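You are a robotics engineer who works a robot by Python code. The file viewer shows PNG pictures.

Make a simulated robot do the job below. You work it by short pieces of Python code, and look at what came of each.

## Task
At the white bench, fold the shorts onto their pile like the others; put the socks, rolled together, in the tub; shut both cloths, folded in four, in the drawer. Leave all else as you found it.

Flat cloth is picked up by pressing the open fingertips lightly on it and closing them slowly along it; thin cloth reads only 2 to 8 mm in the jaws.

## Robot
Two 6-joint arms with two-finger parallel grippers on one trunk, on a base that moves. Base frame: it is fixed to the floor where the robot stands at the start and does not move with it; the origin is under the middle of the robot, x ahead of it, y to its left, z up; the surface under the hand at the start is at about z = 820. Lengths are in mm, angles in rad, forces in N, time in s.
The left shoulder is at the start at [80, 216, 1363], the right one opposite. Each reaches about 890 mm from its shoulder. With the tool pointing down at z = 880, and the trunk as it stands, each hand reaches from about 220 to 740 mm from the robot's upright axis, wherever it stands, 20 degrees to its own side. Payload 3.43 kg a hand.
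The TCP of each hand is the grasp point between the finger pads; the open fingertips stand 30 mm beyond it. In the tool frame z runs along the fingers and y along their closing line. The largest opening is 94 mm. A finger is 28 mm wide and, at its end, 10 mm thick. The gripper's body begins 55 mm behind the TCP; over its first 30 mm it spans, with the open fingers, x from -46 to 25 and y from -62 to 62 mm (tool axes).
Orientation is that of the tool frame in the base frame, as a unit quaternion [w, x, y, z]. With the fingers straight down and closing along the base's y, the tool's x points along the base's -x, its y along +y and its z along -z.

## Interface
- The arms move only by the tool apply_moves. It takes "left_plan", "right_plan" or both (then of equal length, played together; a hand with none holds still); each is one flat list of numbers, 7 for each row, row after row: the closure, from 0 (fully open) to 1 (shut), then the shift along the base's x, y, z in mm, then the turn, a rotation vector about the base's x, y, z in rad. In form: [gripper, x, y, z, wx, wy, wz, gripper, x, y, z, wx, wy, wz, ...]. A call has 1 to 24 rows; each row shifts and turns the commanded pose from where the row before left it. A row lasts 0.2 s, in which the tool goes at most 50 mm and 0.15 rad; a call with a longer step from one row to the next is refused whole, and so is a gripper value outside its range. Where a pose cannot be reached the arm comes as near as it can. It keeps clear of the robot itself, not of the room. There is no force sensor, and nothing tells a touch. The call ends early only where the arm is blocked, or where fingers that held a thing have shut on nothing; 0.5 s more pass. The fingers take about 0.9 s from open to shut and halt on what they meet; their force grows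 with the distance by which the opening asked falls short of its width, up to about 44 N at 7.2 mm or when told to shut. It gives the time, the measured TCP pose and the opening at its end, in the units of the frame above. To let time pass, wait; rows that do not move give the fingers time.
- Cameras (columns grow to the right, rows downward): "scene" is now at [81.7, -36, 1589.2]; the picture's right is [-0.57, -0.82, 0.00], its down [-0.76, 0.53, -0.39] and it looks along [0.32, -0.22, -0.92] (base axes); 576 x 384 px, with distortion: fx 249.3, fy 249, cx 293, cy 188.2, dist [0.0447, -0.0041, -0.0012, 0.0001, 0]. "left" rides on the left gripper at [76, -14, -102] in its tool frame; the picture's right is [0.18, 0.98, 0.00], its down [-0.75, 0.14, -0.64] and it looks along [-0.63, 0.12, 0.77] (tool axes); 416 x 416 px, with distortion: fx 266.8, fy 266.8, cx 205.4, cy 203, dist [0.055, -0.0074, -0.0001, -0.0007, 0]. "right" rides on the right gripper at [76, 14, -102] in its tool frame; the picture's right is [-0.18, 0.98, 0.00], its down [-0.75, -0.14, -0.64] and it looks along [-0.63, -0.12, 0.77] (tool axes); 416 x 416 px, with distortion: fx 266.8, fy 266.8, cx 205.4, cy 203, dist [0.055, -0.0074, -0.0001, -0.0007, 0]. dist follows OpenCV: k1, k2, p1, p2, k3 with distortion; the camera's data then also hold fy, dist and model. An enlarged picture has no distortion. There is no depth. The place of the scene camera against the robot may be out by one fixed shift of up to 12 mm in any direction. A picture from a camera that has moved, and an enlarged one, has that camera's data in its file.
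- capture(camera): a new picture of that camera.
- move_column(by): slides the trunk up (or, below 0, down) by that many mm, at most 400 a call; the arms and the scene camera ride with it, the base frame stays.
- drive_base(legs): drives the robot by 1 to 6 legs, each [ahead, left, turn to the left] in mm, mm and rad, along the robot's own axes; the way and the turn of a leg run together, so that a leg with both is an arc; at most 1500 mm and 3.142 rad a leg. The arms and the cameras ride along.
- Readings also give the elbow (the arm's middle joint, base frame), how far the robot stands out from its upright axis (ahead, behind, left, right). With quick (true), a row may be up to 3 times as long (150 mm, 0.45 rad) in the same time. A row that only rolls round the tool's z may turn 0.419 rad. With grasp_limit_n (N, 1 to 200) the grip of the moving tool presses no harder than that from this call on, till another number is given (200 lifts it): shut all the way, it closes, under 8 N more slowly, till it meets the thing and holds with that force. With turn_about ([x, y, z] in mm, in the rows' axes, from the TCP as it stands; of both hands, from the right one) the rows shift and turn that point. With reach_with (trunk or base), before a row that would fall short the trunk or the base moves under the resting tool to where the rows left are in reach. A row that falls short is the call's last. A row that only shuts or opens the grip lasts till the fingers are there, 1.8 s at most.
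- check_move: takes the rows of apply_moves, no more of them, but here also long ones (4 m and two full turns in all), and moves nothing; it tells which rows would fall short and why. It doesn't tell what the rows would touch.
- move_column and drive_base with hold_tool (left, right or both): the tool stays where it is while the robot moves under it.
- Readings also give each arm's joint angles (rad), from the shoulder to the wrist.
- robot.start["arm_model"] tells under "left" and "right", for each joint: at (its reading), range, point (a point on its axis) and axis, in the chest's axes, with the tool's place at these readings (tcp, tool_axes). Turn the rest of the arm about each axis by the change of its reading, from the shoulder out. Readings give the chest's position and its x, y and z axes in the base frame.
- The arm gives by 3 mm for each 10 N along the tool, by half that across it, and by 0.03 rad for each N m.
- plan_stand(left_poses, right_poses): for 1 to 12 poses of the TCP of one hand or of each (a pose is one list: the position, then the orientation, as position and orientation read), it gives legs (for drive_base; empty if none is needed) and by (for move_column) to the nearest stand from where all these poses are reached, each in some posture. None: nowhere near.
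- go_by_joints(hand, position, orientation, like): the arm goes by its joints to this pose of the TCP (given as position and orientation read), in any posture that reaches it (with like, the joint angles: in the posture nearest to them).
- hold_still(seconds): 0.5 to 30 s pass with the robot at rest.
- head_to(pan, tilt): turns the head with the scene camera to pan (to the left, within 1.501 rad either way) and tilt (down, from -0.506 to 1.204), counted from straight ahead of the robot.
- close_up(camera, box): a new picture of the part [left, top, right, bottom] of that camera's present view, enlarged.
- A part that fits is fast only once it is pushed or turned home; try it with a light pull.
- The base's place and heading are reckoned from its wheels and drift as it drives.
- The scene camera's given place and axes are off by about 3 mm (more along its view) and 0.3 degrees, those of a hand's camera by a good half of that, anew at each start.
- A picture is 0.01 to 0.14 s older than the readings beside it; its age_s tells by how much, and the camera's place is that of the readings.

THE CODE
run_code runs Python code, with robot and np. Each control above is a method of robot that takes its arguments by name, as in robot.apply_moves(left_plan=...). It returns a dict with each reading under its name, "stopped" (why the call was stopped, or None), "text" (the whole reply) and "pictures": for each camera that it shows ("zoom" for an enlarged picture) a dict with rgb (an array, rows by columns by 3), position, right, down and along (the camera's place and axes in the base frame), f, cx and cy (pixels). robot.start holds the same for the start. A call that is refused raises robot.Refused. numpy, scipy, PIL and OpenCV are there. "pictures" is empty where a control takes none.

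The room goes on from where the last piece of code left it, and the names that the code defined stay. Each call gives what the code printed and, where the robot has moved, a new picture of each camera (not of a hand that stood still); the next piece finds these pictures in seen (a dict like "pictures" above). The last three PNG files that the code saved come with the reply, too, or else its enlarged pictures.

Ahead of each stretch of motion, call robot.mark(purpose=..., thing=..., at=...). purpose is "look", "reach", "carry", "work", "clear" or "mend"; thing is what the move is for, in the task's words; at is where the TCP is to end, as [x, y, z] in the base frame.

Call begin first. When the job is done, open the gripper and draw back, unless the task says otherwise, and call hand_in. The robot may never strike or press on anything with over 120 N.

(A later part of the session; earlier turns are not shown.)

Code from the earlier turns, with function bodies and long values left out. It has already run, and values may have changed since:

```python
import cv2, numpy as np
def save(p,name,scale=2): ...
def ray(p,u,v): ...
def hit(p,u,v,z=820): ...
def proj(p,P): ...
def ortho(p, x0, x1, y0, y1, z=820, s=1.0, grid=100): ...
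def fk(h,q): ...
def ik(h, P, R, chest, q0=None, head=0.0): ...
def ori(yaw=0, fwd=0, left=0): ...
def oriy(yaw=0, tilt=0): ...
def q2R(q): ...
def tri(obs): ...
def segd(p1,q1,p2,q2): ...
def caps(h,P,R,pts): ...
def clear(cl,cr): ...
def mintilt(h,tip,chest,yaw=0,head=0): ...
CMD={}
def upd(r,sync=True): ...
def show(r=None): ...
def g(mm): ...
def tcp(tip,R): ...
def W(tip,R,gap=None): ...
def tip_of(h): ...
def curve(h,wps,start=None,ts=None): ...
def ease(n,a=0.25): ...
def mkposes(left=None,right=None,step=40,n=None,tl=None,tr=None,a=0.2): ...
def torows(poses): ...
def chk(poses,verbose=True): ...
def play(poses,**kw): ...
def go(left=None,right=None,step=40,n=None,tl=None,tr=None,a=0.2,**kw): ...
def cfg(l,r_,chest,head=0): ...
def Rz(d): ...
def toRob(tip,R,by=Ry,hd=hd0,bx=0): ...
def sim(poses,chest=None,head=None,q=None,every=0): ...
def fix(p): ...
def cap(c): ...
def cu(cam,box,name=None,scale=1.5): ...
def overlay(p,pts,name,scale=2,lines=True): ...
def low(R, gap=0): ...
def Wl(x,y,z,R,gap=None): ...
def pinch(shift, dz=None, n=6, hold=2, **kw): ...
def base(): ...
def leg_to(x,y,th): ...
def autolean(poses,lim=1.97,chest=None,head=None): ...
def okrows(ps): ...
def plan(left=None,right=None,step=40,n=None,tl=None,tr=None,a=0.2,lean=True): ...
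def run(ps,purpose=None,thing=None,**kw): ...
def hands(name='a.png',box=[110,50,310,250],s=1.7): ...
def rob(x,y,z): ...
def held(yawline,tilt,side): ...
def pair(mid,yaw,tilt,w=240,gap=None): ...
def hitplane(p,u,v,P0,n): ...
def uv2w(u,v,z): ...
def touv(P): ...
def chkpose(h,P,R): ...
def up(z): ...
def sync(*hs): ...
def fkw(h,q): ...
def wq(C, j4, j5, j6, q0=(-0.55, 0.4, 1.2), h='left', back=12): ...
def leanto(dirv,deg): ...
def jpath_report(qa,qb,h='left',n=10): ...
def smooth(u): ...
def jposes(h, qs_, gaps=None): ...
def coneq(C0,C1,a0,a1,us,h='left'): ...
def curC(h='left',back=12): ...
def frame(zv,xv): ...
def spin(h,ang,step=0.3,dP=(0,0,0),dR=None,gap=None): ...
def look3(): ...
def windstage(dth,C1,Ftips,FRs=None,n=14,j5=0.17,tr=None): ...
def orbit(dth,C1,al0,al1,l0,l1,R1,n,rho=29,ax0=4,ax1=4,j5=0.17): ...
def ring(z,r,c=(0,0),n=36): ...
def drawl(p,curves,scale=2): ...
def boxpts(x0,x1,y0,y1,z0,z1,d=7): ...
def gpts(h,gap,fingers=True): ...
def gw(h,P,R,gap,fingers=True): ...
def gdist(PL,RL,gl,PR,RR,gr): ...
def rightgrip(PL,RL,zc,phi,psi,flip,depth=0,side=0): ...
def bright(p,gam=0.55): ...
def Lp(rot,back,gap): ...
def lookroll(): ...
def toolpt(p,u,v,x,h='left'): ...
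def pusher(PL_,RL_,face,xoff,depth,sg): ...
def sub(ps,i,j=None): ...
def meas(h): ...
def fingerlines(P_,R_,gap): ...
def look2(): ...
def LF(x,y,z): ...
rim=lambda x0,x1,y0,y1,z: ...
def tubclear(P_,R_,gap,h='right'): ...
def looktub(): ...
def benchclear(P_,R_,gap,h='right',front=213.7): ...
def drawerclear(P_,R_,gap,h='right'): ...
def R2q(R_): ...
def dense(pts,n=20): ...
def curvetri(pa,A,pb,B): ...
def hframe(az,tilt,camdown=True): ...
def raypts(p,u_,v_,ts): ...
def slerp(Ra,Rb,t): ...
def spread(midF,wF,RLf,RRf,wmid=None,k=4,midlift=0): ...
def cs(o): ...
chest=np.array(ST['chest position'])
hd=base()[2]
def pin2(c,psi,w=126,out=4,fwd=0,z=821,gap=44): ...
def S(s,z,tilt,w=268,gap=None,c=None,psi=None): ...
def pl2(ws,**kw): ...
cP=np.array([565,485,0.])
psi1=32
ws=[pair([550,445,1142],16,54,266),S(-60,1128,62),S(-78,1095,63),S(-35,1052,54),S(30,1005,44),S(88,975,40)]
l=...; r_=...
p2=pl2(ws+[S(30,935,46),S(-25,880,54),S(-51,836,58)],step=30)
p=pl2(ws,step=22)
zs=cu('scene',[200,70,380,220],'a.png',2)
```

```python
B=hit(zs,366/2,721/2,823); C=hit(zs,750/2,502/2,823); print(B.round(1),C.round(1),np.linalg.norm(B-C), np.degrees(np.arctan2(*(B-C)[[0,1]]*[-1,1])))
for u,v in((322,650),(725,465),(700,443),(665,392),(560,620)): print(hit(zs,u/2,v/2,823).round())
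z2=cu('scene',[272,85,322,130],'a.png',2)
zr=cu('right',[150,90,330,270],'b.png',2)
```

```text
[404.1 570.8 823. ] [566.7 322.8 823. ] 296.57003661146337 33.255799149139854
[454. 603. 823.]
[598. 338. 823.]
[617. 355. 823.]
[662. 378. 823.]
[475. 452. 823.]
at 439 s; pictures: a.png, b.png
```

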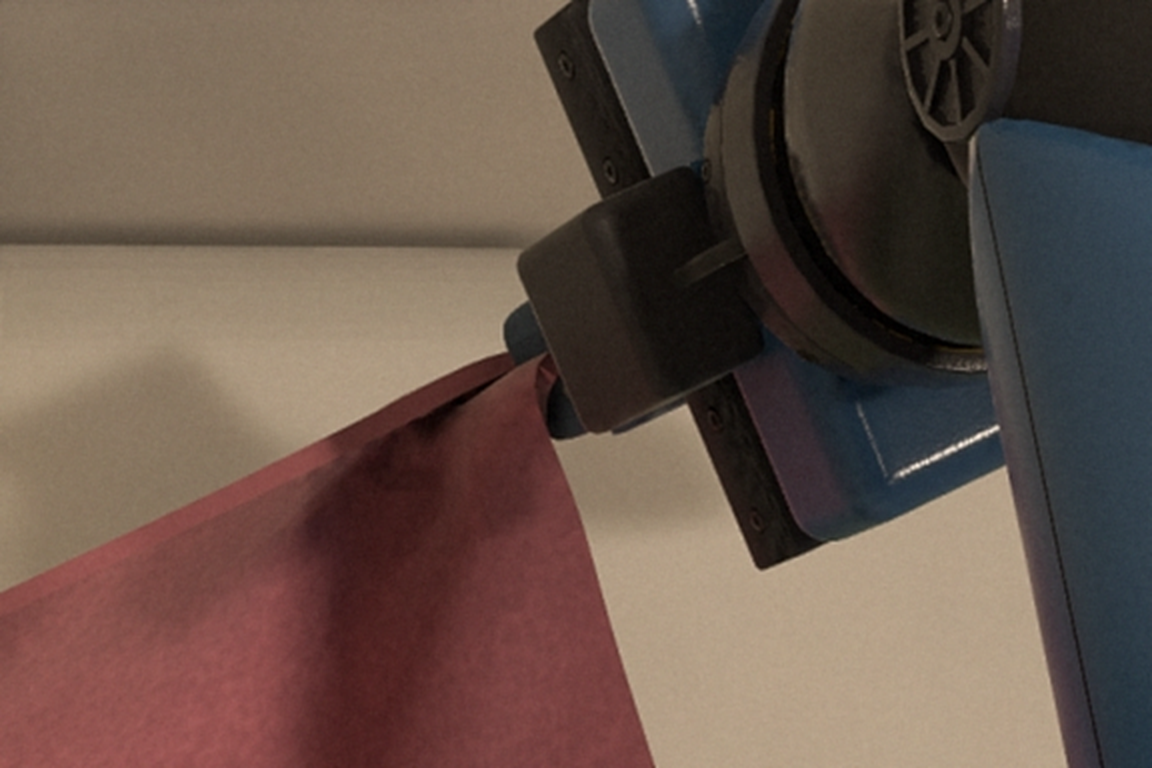

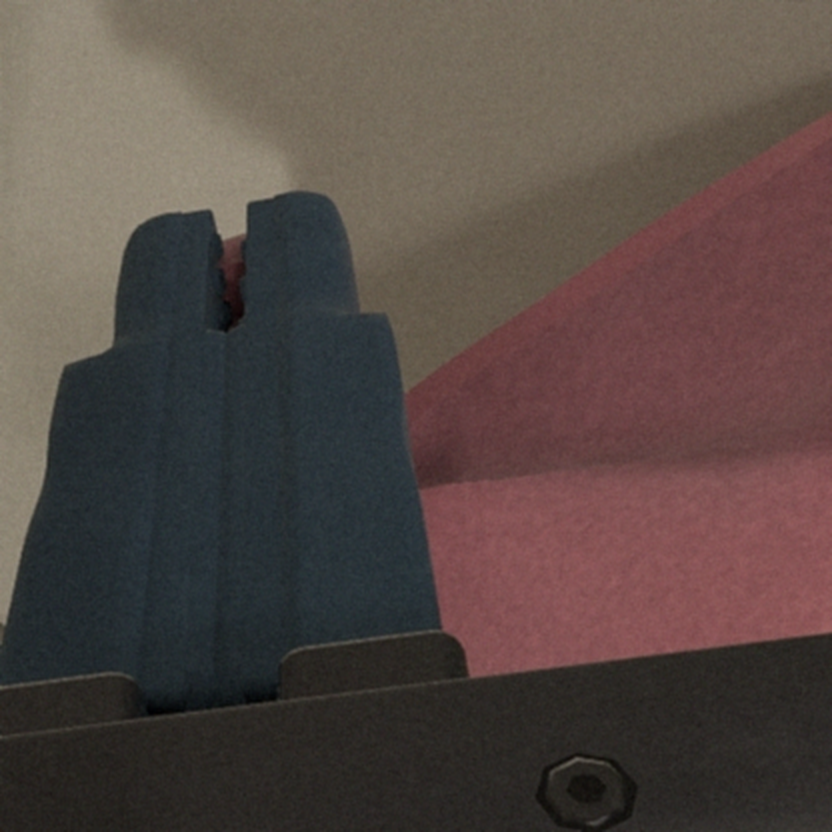

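```python
M=(B+C)/2; M[2]=0; psiM=33.2
def SS(sl,zl_,sr,zr_,tilt,yl=137,yr=-131,gap=None,M_=None,psi=None):
    M_=M if M_ is None else M_; psi=psiM if psi is None else psi
    return (W(M_+Rz(psi)@np.array([sl,yl,zl_]),held(psi,tilt,'left'),gap),W(M_+Rz(psi)@np.array([sr,yr,zr_]),held(psi,tilt,'right'),gap))
ws=[SS(125,968,135,956,44,126,-142),SS(80,935,100,921,50,133,-135),SS(53,882,75,874,56),SS(44,848,66,847,58)]
p=pl2(ws,step=20)
run(p,'work','pink cloth, first fold')
zs=cu('scene',[200,90,380,240],'a.png',2)
```

```text
rows 14 worst ik err 0 min clearance 138 lowest elbow 957
check: 14 rows; every row is in reach
t 442.2 stopped None base [-21.3, 443.8, -0.006] chest z 1320.9
  left [426.7 570.9 862.7] tip [447.8 585.  846.7] err [ 0.8 -0.7 -1.2] rot err 0.01 gap 2.7 q [-0.68 -0.19  0.    1.92 -0.96 -1.41 -0.3 ]
  right [591.1 359.9 862. ] tip [612.4 373.8 846.1] err [ 0.   0.5 -0.9] rot err 0.002 gap 2.5 q [-0.11  0.09  0.    1.62  0.56 -0.83 -2.23]
at 442 s; pictures: scene, right, left, a.png
```

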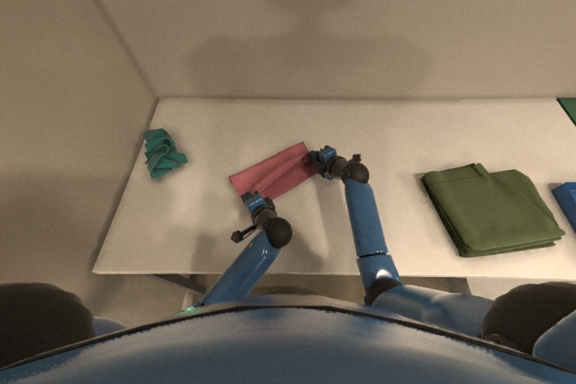

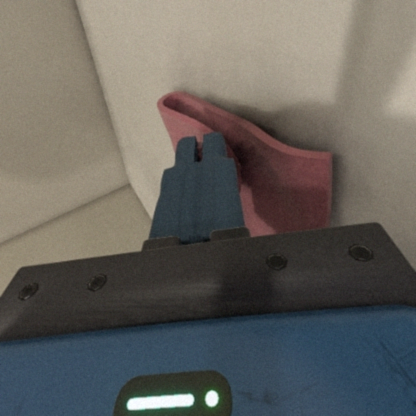

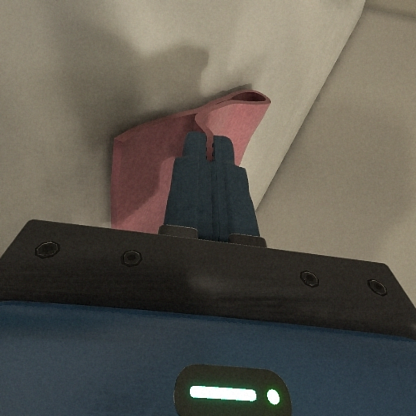

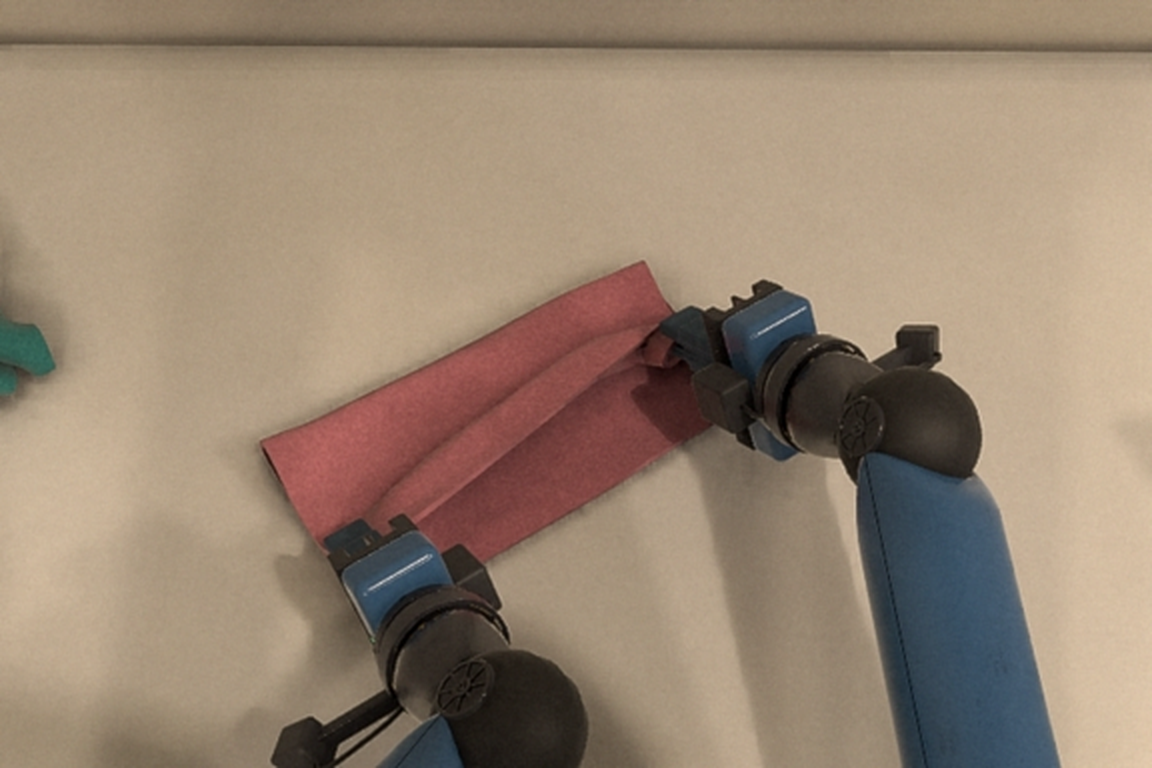

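```python
def loc(P,M_=None,psi=None):
    return (Rz(-(psiM if psi is None else psi))@(np.array(P)-(M if M_ is None else M_))).round(1)
pl_=cap('left'); pr_=cap('right')
print('fold L',loc(tri([(zs,261/2,443/2),(pl_,270,100)])[0]),'fold R',loc(tri([(zs,643/2,262/2),(pr_,159,101)])[0]))
print(loc(hit(zs,261/2,443/2,832)),loc(hit(zs,643/2,262/2,832)),loc(hit(zs,470/2,342/2,832)))
print('B',loc(hit(pl_,114,137,822)),'C',loc(hit(pr_,333,152,822)))
print('top edge', [loc(hit(zs,u/2,v/2,845)) for u,v in((425,517),(500,455),(580,395),(640,355))])
z2=cu('scene',[285,120,335,165],'a.png',2)
zl=cu('left',[100,60,290,250],'b.png',2)
zr=cu('right',[150,70,340,260],'c.png',2)
```

```text
fold L [137.6 149.2 845.1] fold R [ 128.5 -147.8  841.2]
[146.2 146.7 832. ] [ 134.4 -152.1  832. ] [141.5 -11.2 832. ]
B [6.000e-01 1.522e+02 8.220e+02] C [   3.8 -146.6  822. ]
top edge [array([ 30.6,  86.3, 845. ]), array([ 43.8,  23. , 845. ]), array([ 54.7, -45.9, 845. ]), array([ 59.7, -97.7, 845. ])]
at 442 s; pictures: a.png, b.png, c.png
```

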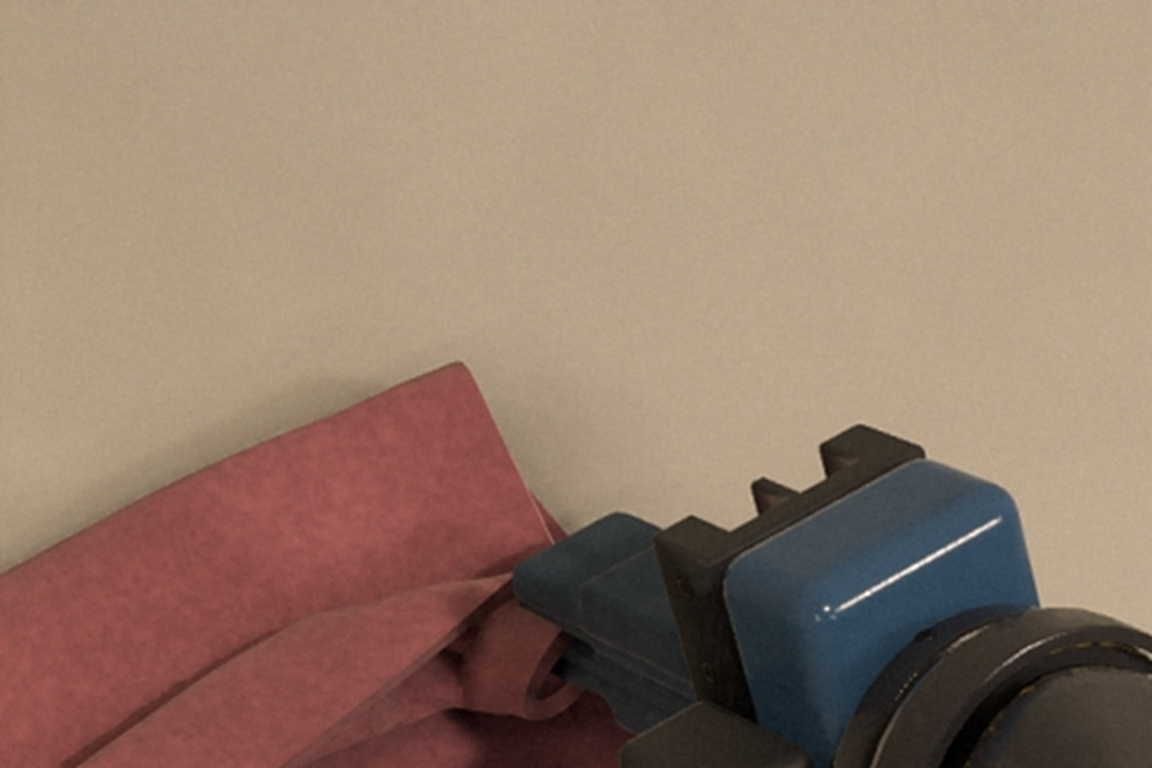

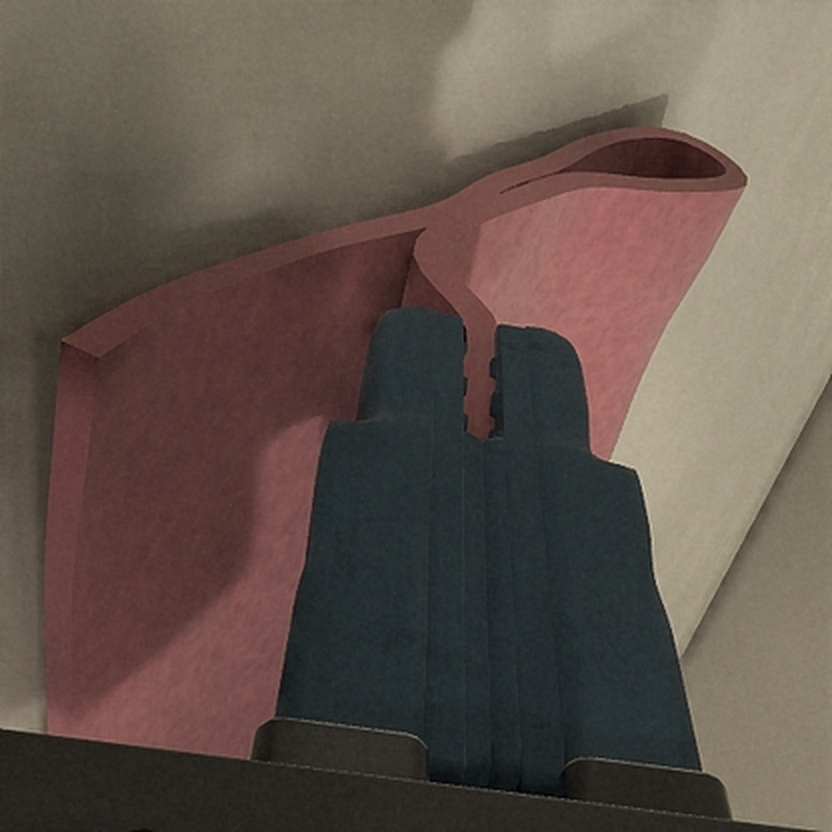

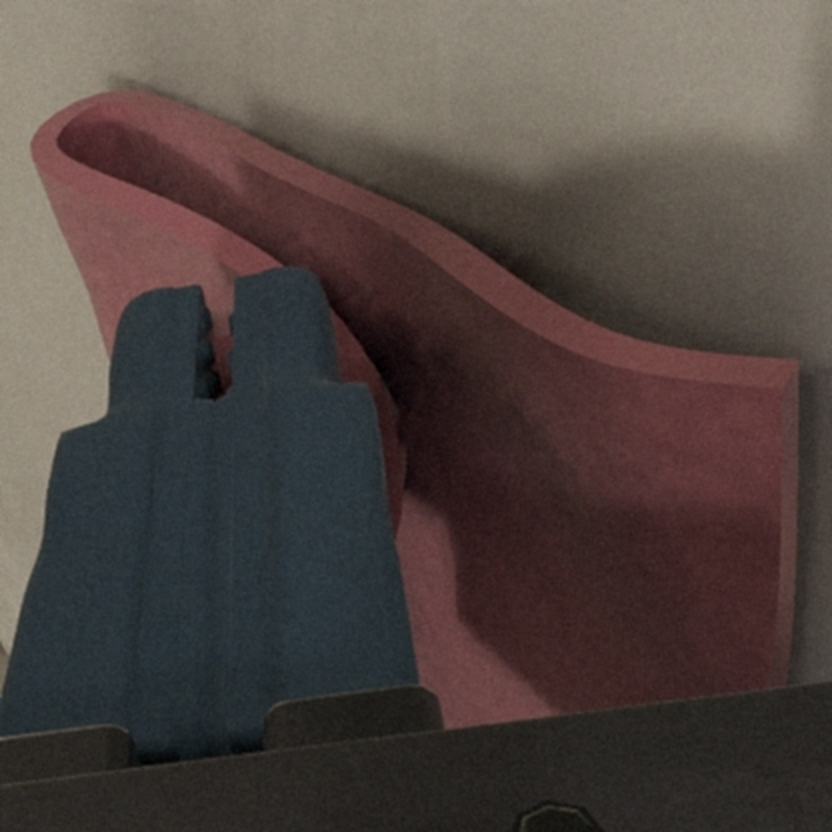

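```python
ws=[SS(24,843,27,856,60,138,-143)]
p=pl2(ws,step=14)
run(p,'work','pink cloth, first fold')
zs=cu('scene',[215,120,345,220],'a.png',2)
zl=cu('left',[100,60,290,250],'b.png',2)
zr=cu('right',[120,60,320,260],'c.png',2)
```

```text
rows 4 worst ik err 0 min clearance 140 lowest elbow 959
check: 4 rows; every row is in reach
t 443.6 stopped None base [-21.3, 443.8, -0.006] chest z 1320.9
  left [409.2 559.9 857.3] tip [430.9 574.1 842.3] err [ 1.  -1.3 -0.7] rot err 0.003 gap 2.7 q [-0.77 -0.22  0.    1.91 -1.02 -1.44 -0.21]
  right [563.9 329.2 870.4] tip [585.6 343.4 855.2] err [-0.7  1.5 -0.6] rot err 0.006 gap 2.5 q [-0.02  0.    0.    1.74  0.64 -0.88 -2.32]
at 444 s; pictures: scene, right, left, a.png, b.png, c.png
```

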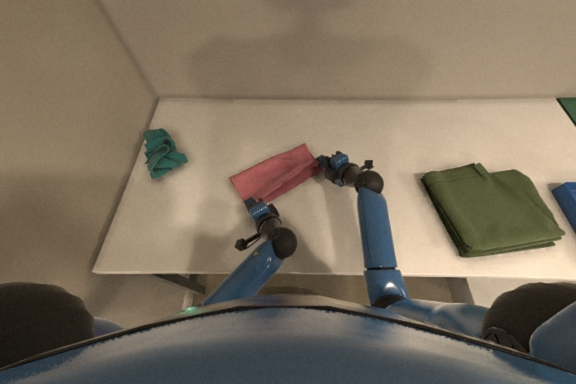

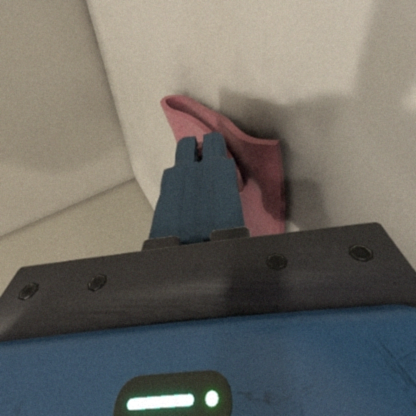

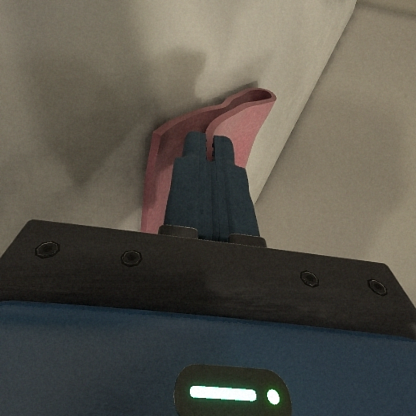

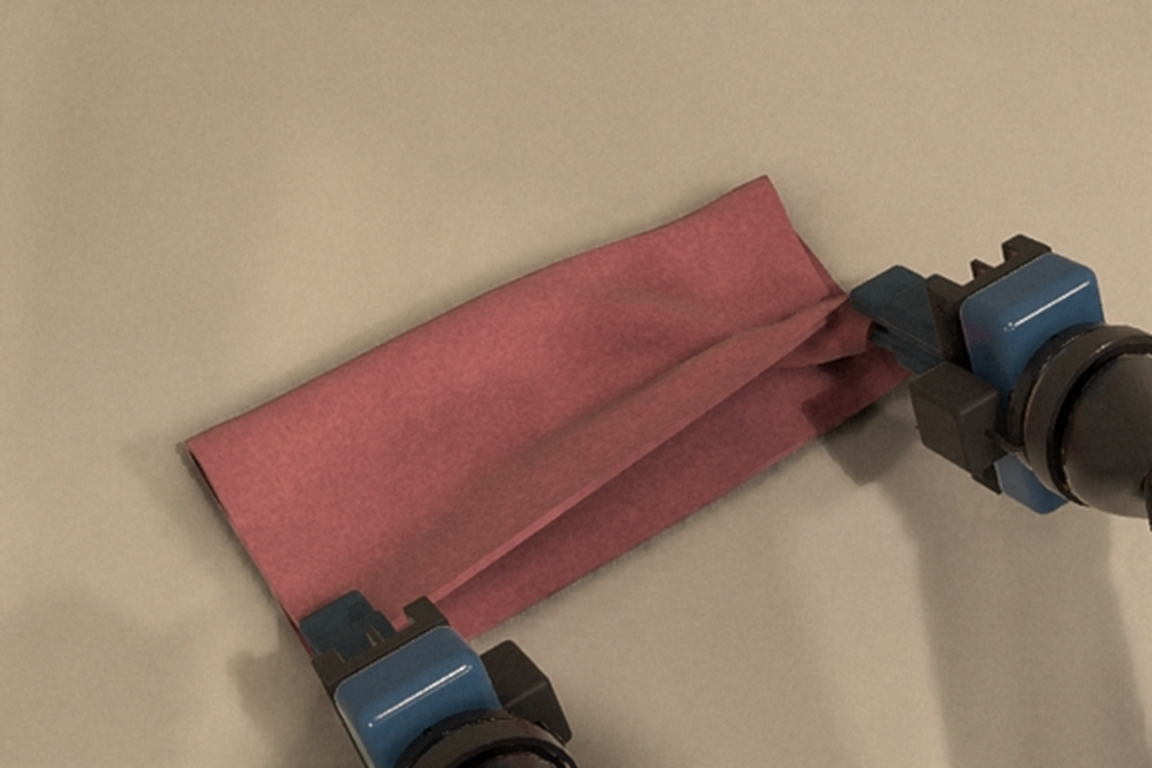

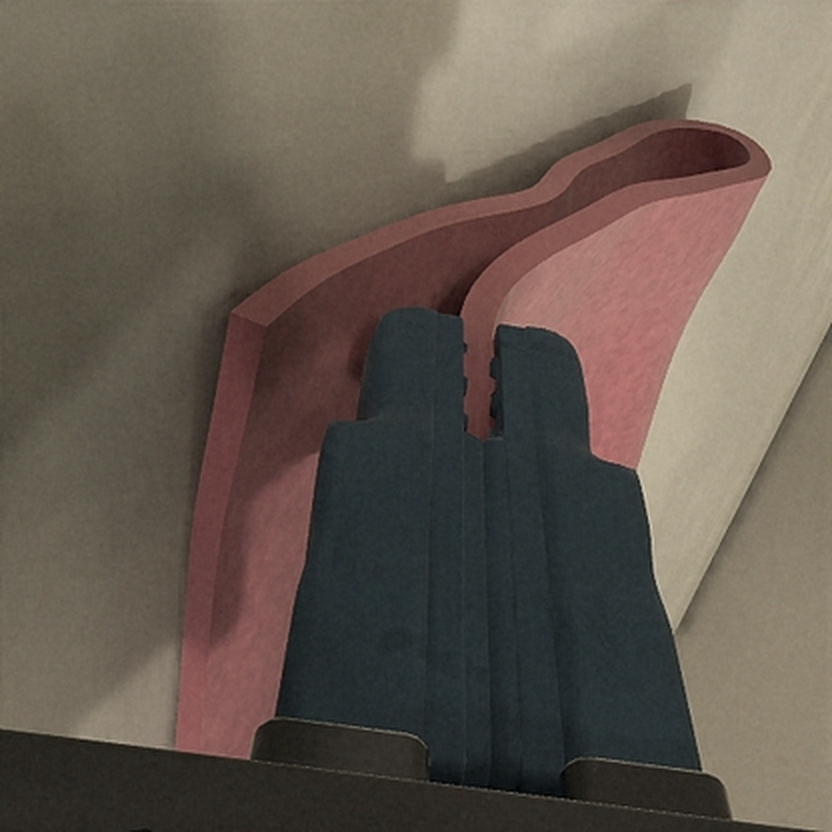

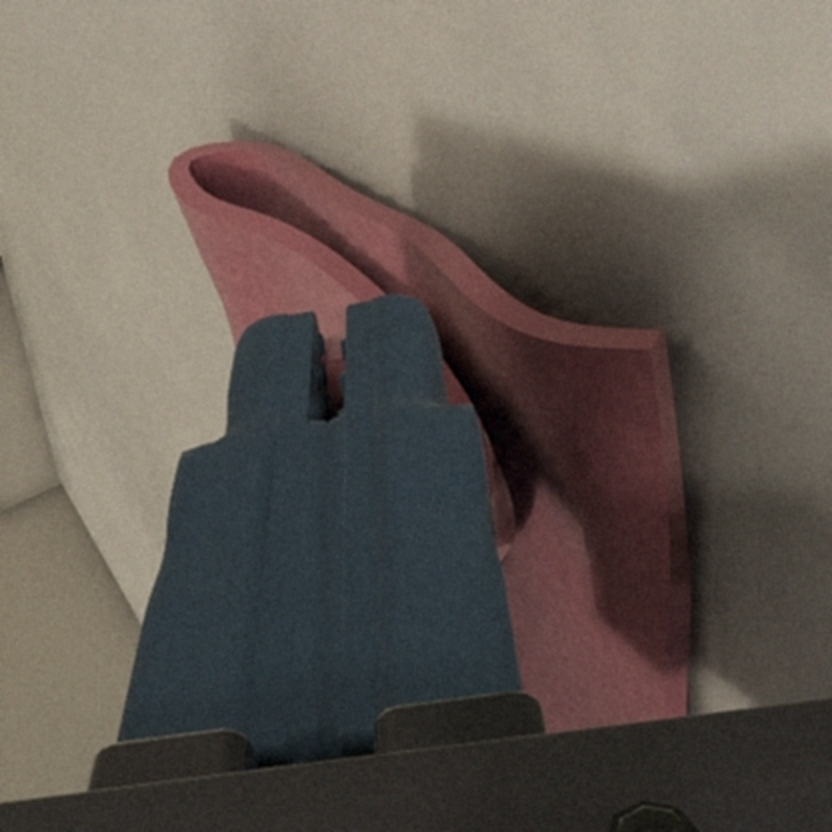

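```python
w1=SS(24,843,26,857,60,138,-145,gap=24)[1]; w2=SS(24,843,12,866,56,138,-182,gap=40)[1]
P,R=CMD['right']
p={'right':[(P,R,g(12)),(w1[0],w1[1],g(24))]}
robot.mark(purpose='clear',thing='pink cloth',at=[round(float(x)) for x in w2[0]])
p['right']+=[((w1[0]*(1-t)+w2[0]*t),slerp(w1[1],w2[1],t),g(24+16*t)) for t in (0.15,0.45,0.8,1)]
play(p); show()
zs=cu('scene',[215,120,345,220],'a.png',2)
zr=cu('right',[120,60,320,260],'c.png',2)
```

```text
t 450.0 stopped None base [-21.3, 443.8, -0.006] chest z 1320.9
  left [408.3 560.7 857. ] tip [430. 575. 842.] err [ 0.1 -0.5 -1. ] rot err 0.003 gap 2.7 q [-0.77 -0.22  0.    1.91 -1.02 -1.44 -0.21]
  right [574.1 287.5 882.8] tip [594.9 301.1 866. ] err [-0.2 -0.   0. ] rot err 0.003 gap 39.9 q [ 0.08  0.05  0.    1.75  0.63 -1.04 -2.34]
at 450 s; pictures: scene, right, a.png, c.png
```

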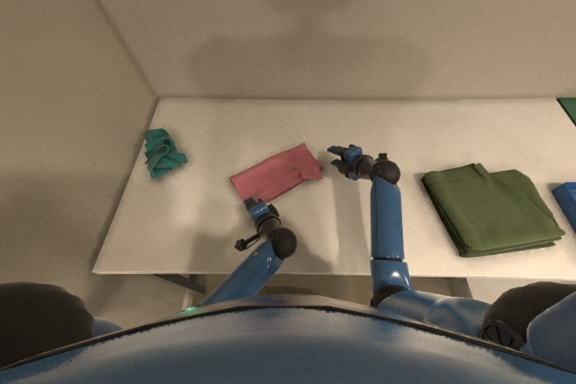

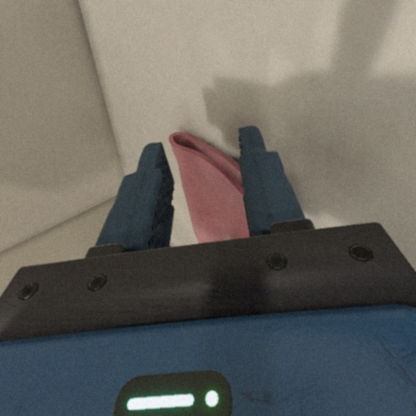

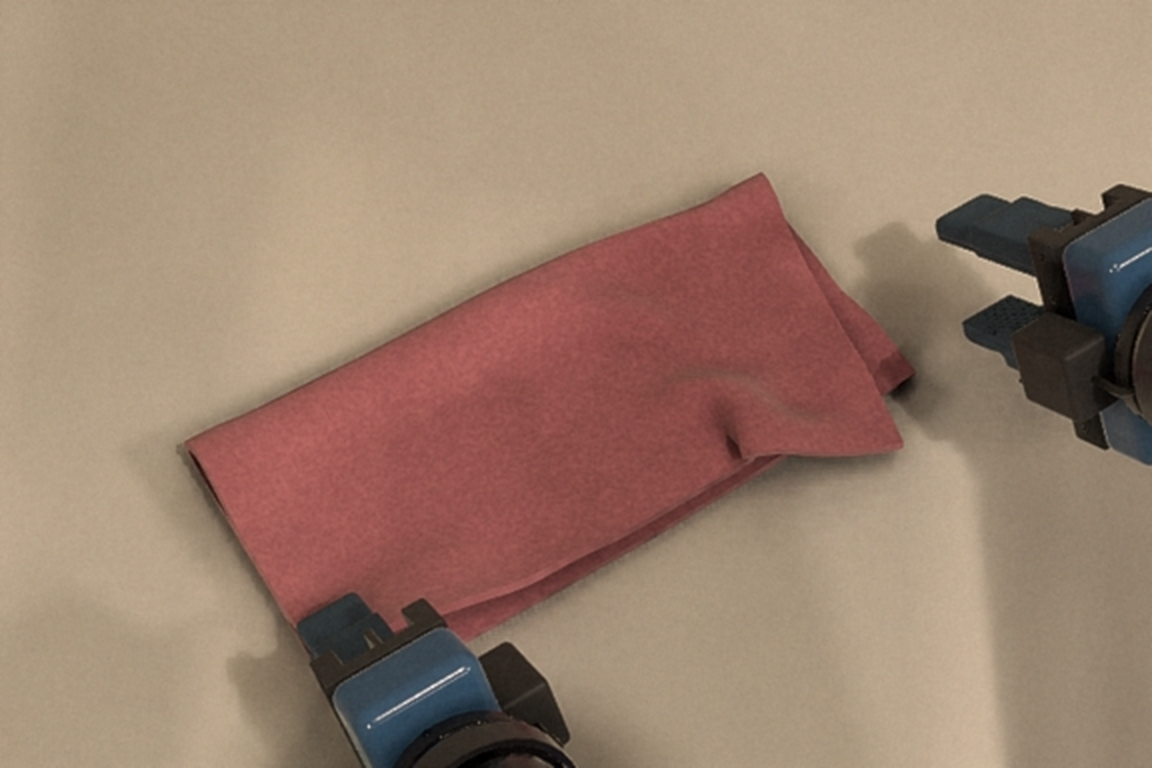

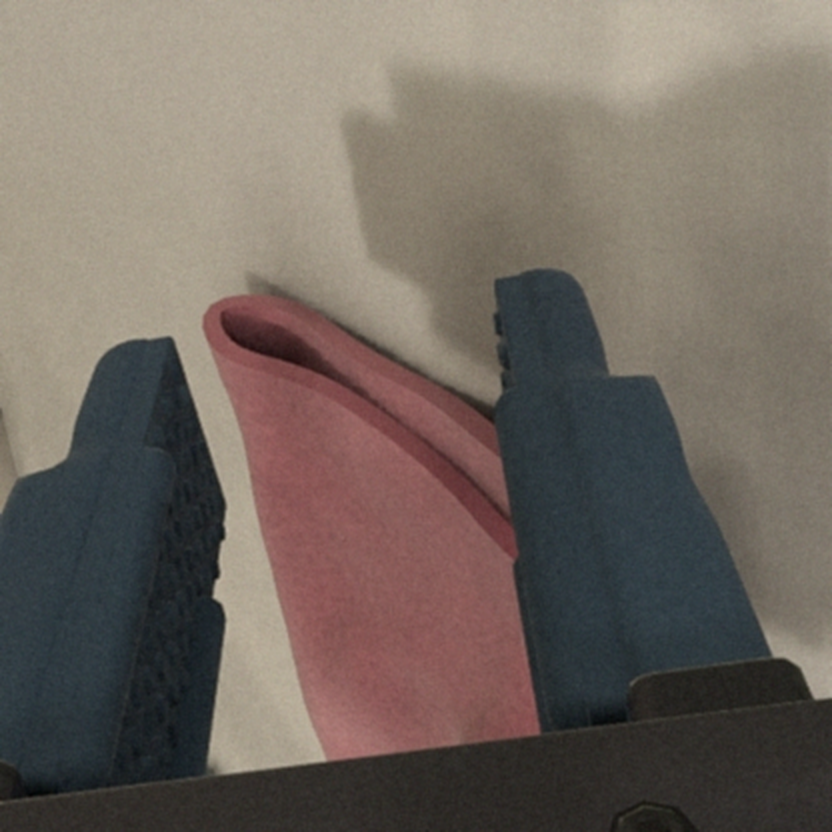

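```python
zs=cu('scene',[215,120,345,220],'a.png',2)
for n_,u,v,z in(('D',902,447,825),('C',914,372,824),('foldR',763,174,838),('foldL',188,443,838),('pucker',738,452,835),('edge',600,548,832),('low',600,570,823)): print(n_,loc(hit(zs,u/2,v/2,z)))
z2=cu('scene',[285,150,335,190],'b.png',2)
```

```text
D [ -31. -119.  825.]
C [  -1.1 -148.2  824. ]
foldR [ 122.9 -149.6  838. ]
foldL [136.8 146.8 838. ]
pucker [  2.1 -52.8 835. ]
edge [ -3.9  22.6 832. ]
low [ -8.7  26.  823. ]
at 450 s; pictures: a.png, b.png
```

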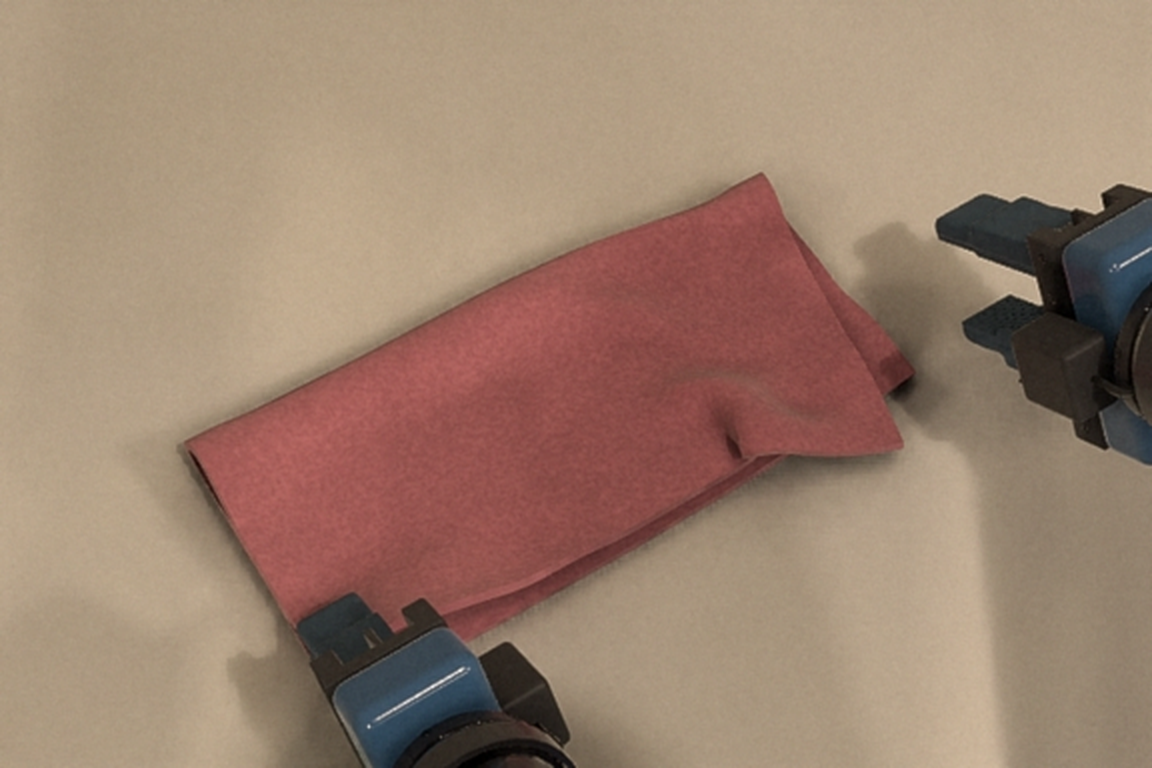

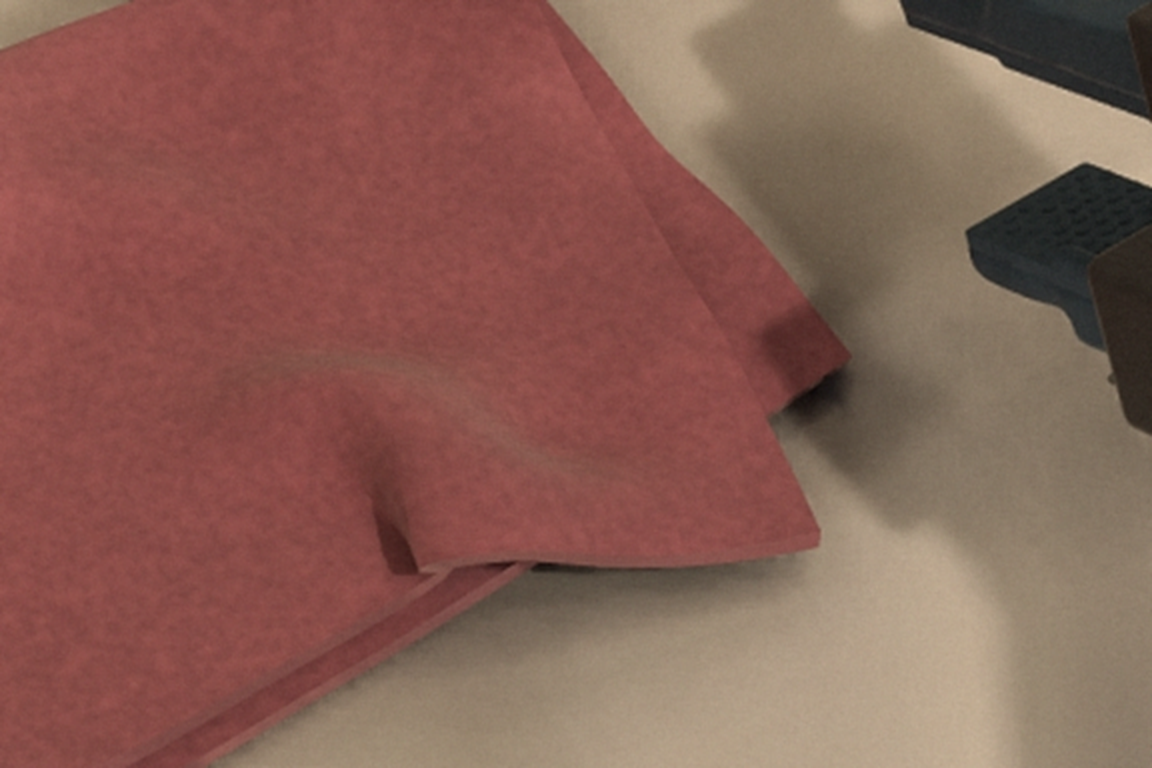

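```python
for n_,u,v,z in(('D',820,540,824),('e1',750,556,825),('e2',660,563,828),('e3',560,560,833),('pleat',425,568,840),('low1',535,562,823),('low2',400,648,823),('low3',775,415,823),('C',850,355,823),('dc',770,415,827),('dc2',660,230,828)): print(n_,loc(hit(z2,u/2,v/2,z)),hit(z2,u/2,v/2,z).round(1))
```

```text
D [ -30.3 -120.4  824. ] [526.  329.5 824. ]
e1 [ -26.6 -107.5  825. ] [522.  342.3 825. ]
e2 [-20.4 -92.  828. ] [518.8 358.7 828. ]
e3 [-12.5 -75.5 833. ] [516.3 376.8 833. ]
pleat [ -4.2 -52.1 840. ] [510.4 400.9 840. ]
low1 [ -5.6 -75.6 823. ] [522.1 380.5 823. ]
low2 [ -7.1 -45.4 823. ] [504.3 404.9 823. ]
low3 [  -3.9 -130.1  823. ] [553.4 335.9 823. ]
C [-8.000e-01 -1.494e+02  8.230e+02] [566.5 321.4 823. ]
dc [  -5.3 -127.5  827. ] [550.8 337.3 827. ]
dc2 [  38.4 -134.4  828. ] [591.1 355.4 828. ]
at 450 s; pictures: none, as the robot has not moved
```

```python
def LW(s,y,z): return M+Rz(psiM)@np.array([s,y,z],float)
Rp=ori(17.2)
p=plan(right=[W(LW(-5,-150,880),ori(70,20),36),W(LW(-22,-100,852),ori(20),34),W(LW(-22,-96,821),Rp,34)],tr=[0.42,0.8,1],step=30)
run(p,'mend','pink cloth, stray corner')
zs=cu('scene',[270,140,340,200],'a.png',2)
zr=cu('right',[120,60,320,260],'c.png',2)
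```

```text
rows 29 worst ik err 0 min clearance 94 lowest elbow 959
check: 29 rows; every row is in reach
t 456.7 stopped None base [-21.4, 443.8, -0.006] chest z 1321.0
  left [408.1 560.6 857.2] tip [429.8 574.9 842.2] err [-0.1 -0.6 -0.8] rot err 0.003 gap 2.7 q [-0.76 -0.22  0.    1.91 -1.02 -1.44 -0.21]
  right [519.9 355.2 854.5] tip [519.9 355.3 824.5] err [0.3 0.7 3.5] rot err 0.005 gap 34.0 q [-0.28  0.37  0.    1.51  0.   -1.88 -0.02]
at 457 s; pictures: scene, right, a.png, c.png
```

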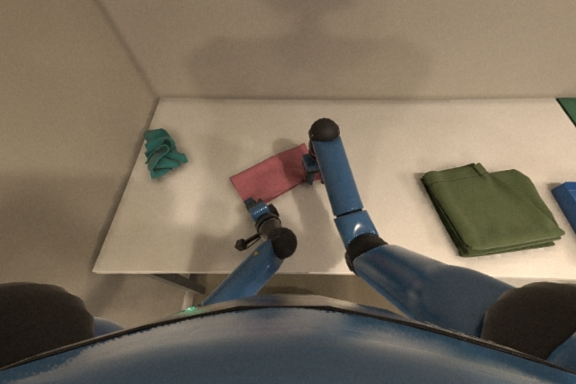

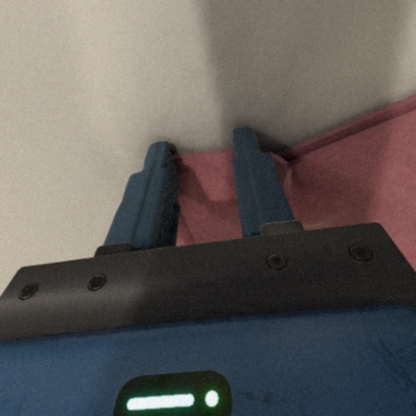

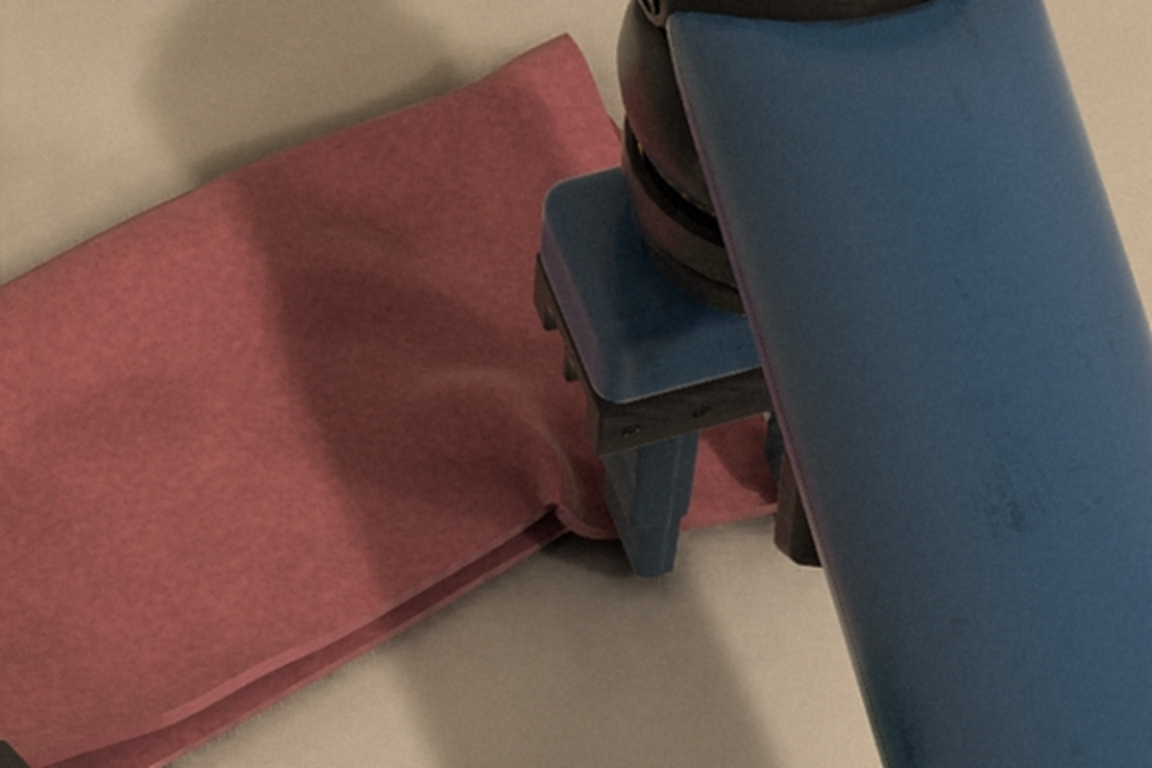

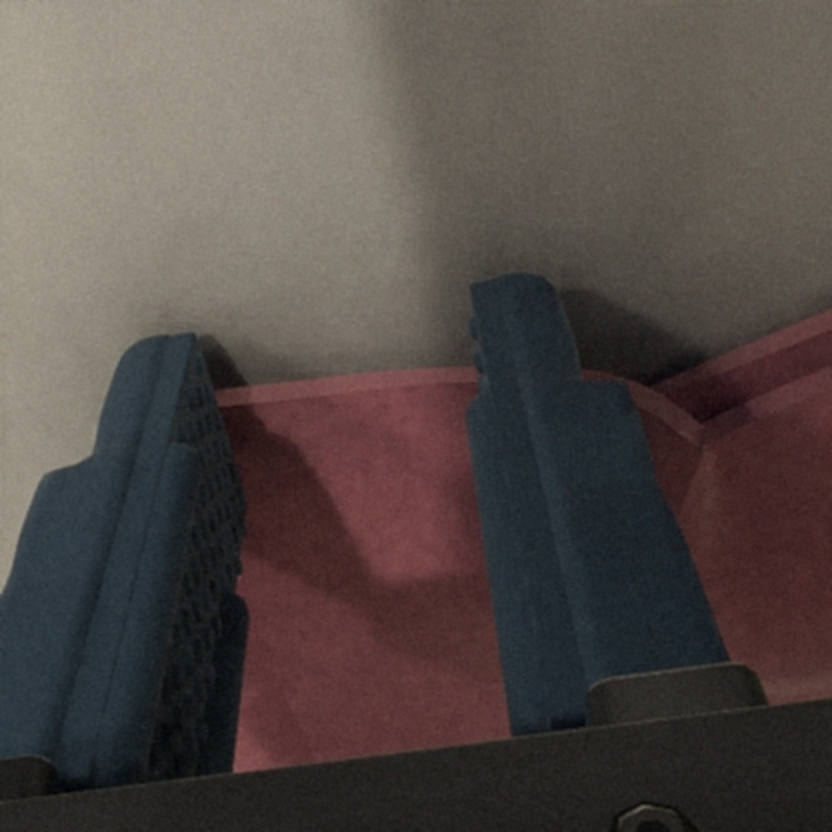

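```python
pinch({'right':Rp@np.array([0,-12,0.])},n=6,hold=3); show()
zs=cu('scene',[270,140,340,200],'a.png',2)
zr=cu('right',[120,60,320,260],'c.png',2)
```

```text
t 458.6 stopped None base [-21.3, 443.8, -0.006] chest z 1320.9
  left [408.  561.  857.3] tip [429.7 575.3 842.3] err [-0.2 -0.2 -0.7] rot err 0.003 gap 2.7 q [-0.76 -0.22  0.    1.91 -1.02 -1.44 -0.22]
  right [523.5 345.7 854.3] tip [523.5 345.9 824.3] err [0.4 2.7 3.3] rot err 0.006 gap 3.6 q [-0.26  0.37  0.    1.51  0.01 -1.88 -0.05]
at 459 s; pictures: scene, right, a.png, c.png
```

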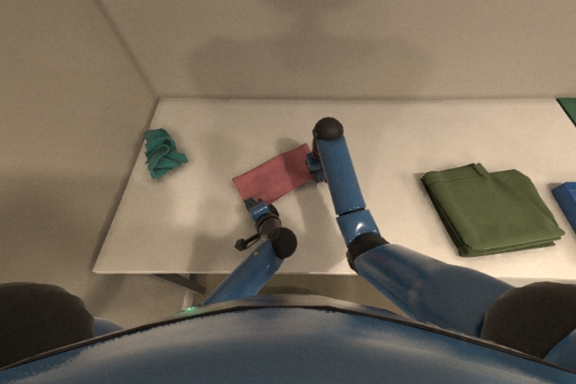

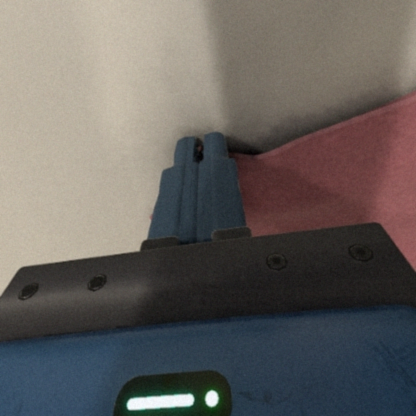

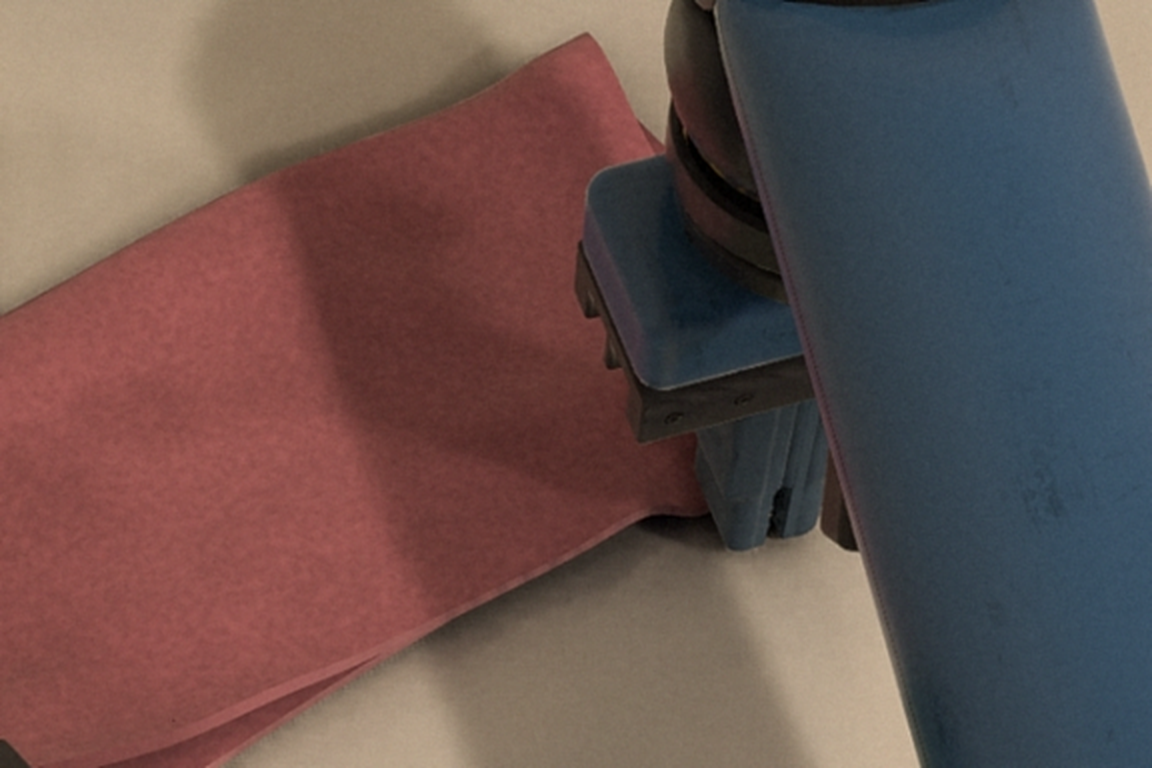

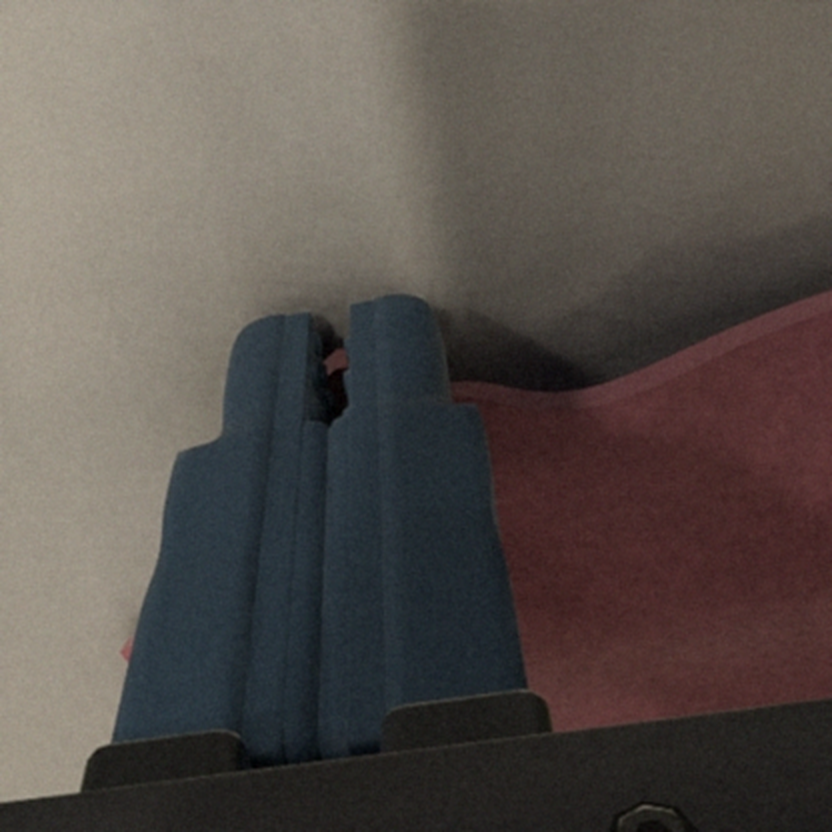

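```python
print(loc(tip_of('right')),loc(tip_of('left')))
p=plan(right=[W(LW(-16,-101,845),ori(20,4)),W(LW(25,-100,880),ori(28,10))],step=16)
run(p,'mend','pink cloth, stray corner')
zs=cu('scene',[215,120,345,220],'a.png',2)
zr=cu('right',[20,0,416,396],'c.png',2)
zl=cu('left',[100,60,290,250],'b.png',2)
```

```text
[ -25.3 -107.5  821. ] [ 24. 138. 843.]
rows 7 worst ik err 0 min clearance 84 lowest elbow 959
check: 7 rows; every row is in reach
t 460.5 stopped None base [-21.3, 443.8, -0.006] chest z 1320.9
  left [408.8 560.7 857.1] tip [430.4 575.  842. ] err [ 0.6 -0.5 -0.9] rot err 0.005 gap 2.7 q [-0.76 -0.22  0.    1.91 -1.02 -1.44 -0.22]
  right [556.1 377.4 909.5] tip [561.2 377.3 879.9] err [ 0.2  0.5 -0. ] rot err 0.006 gap 3.1 q [-0.32  0.43  0.    1.59 -0.06 -1.86 -0.19]
at 461 s; pictures: scene, right, a.png, c.png, b.png
```

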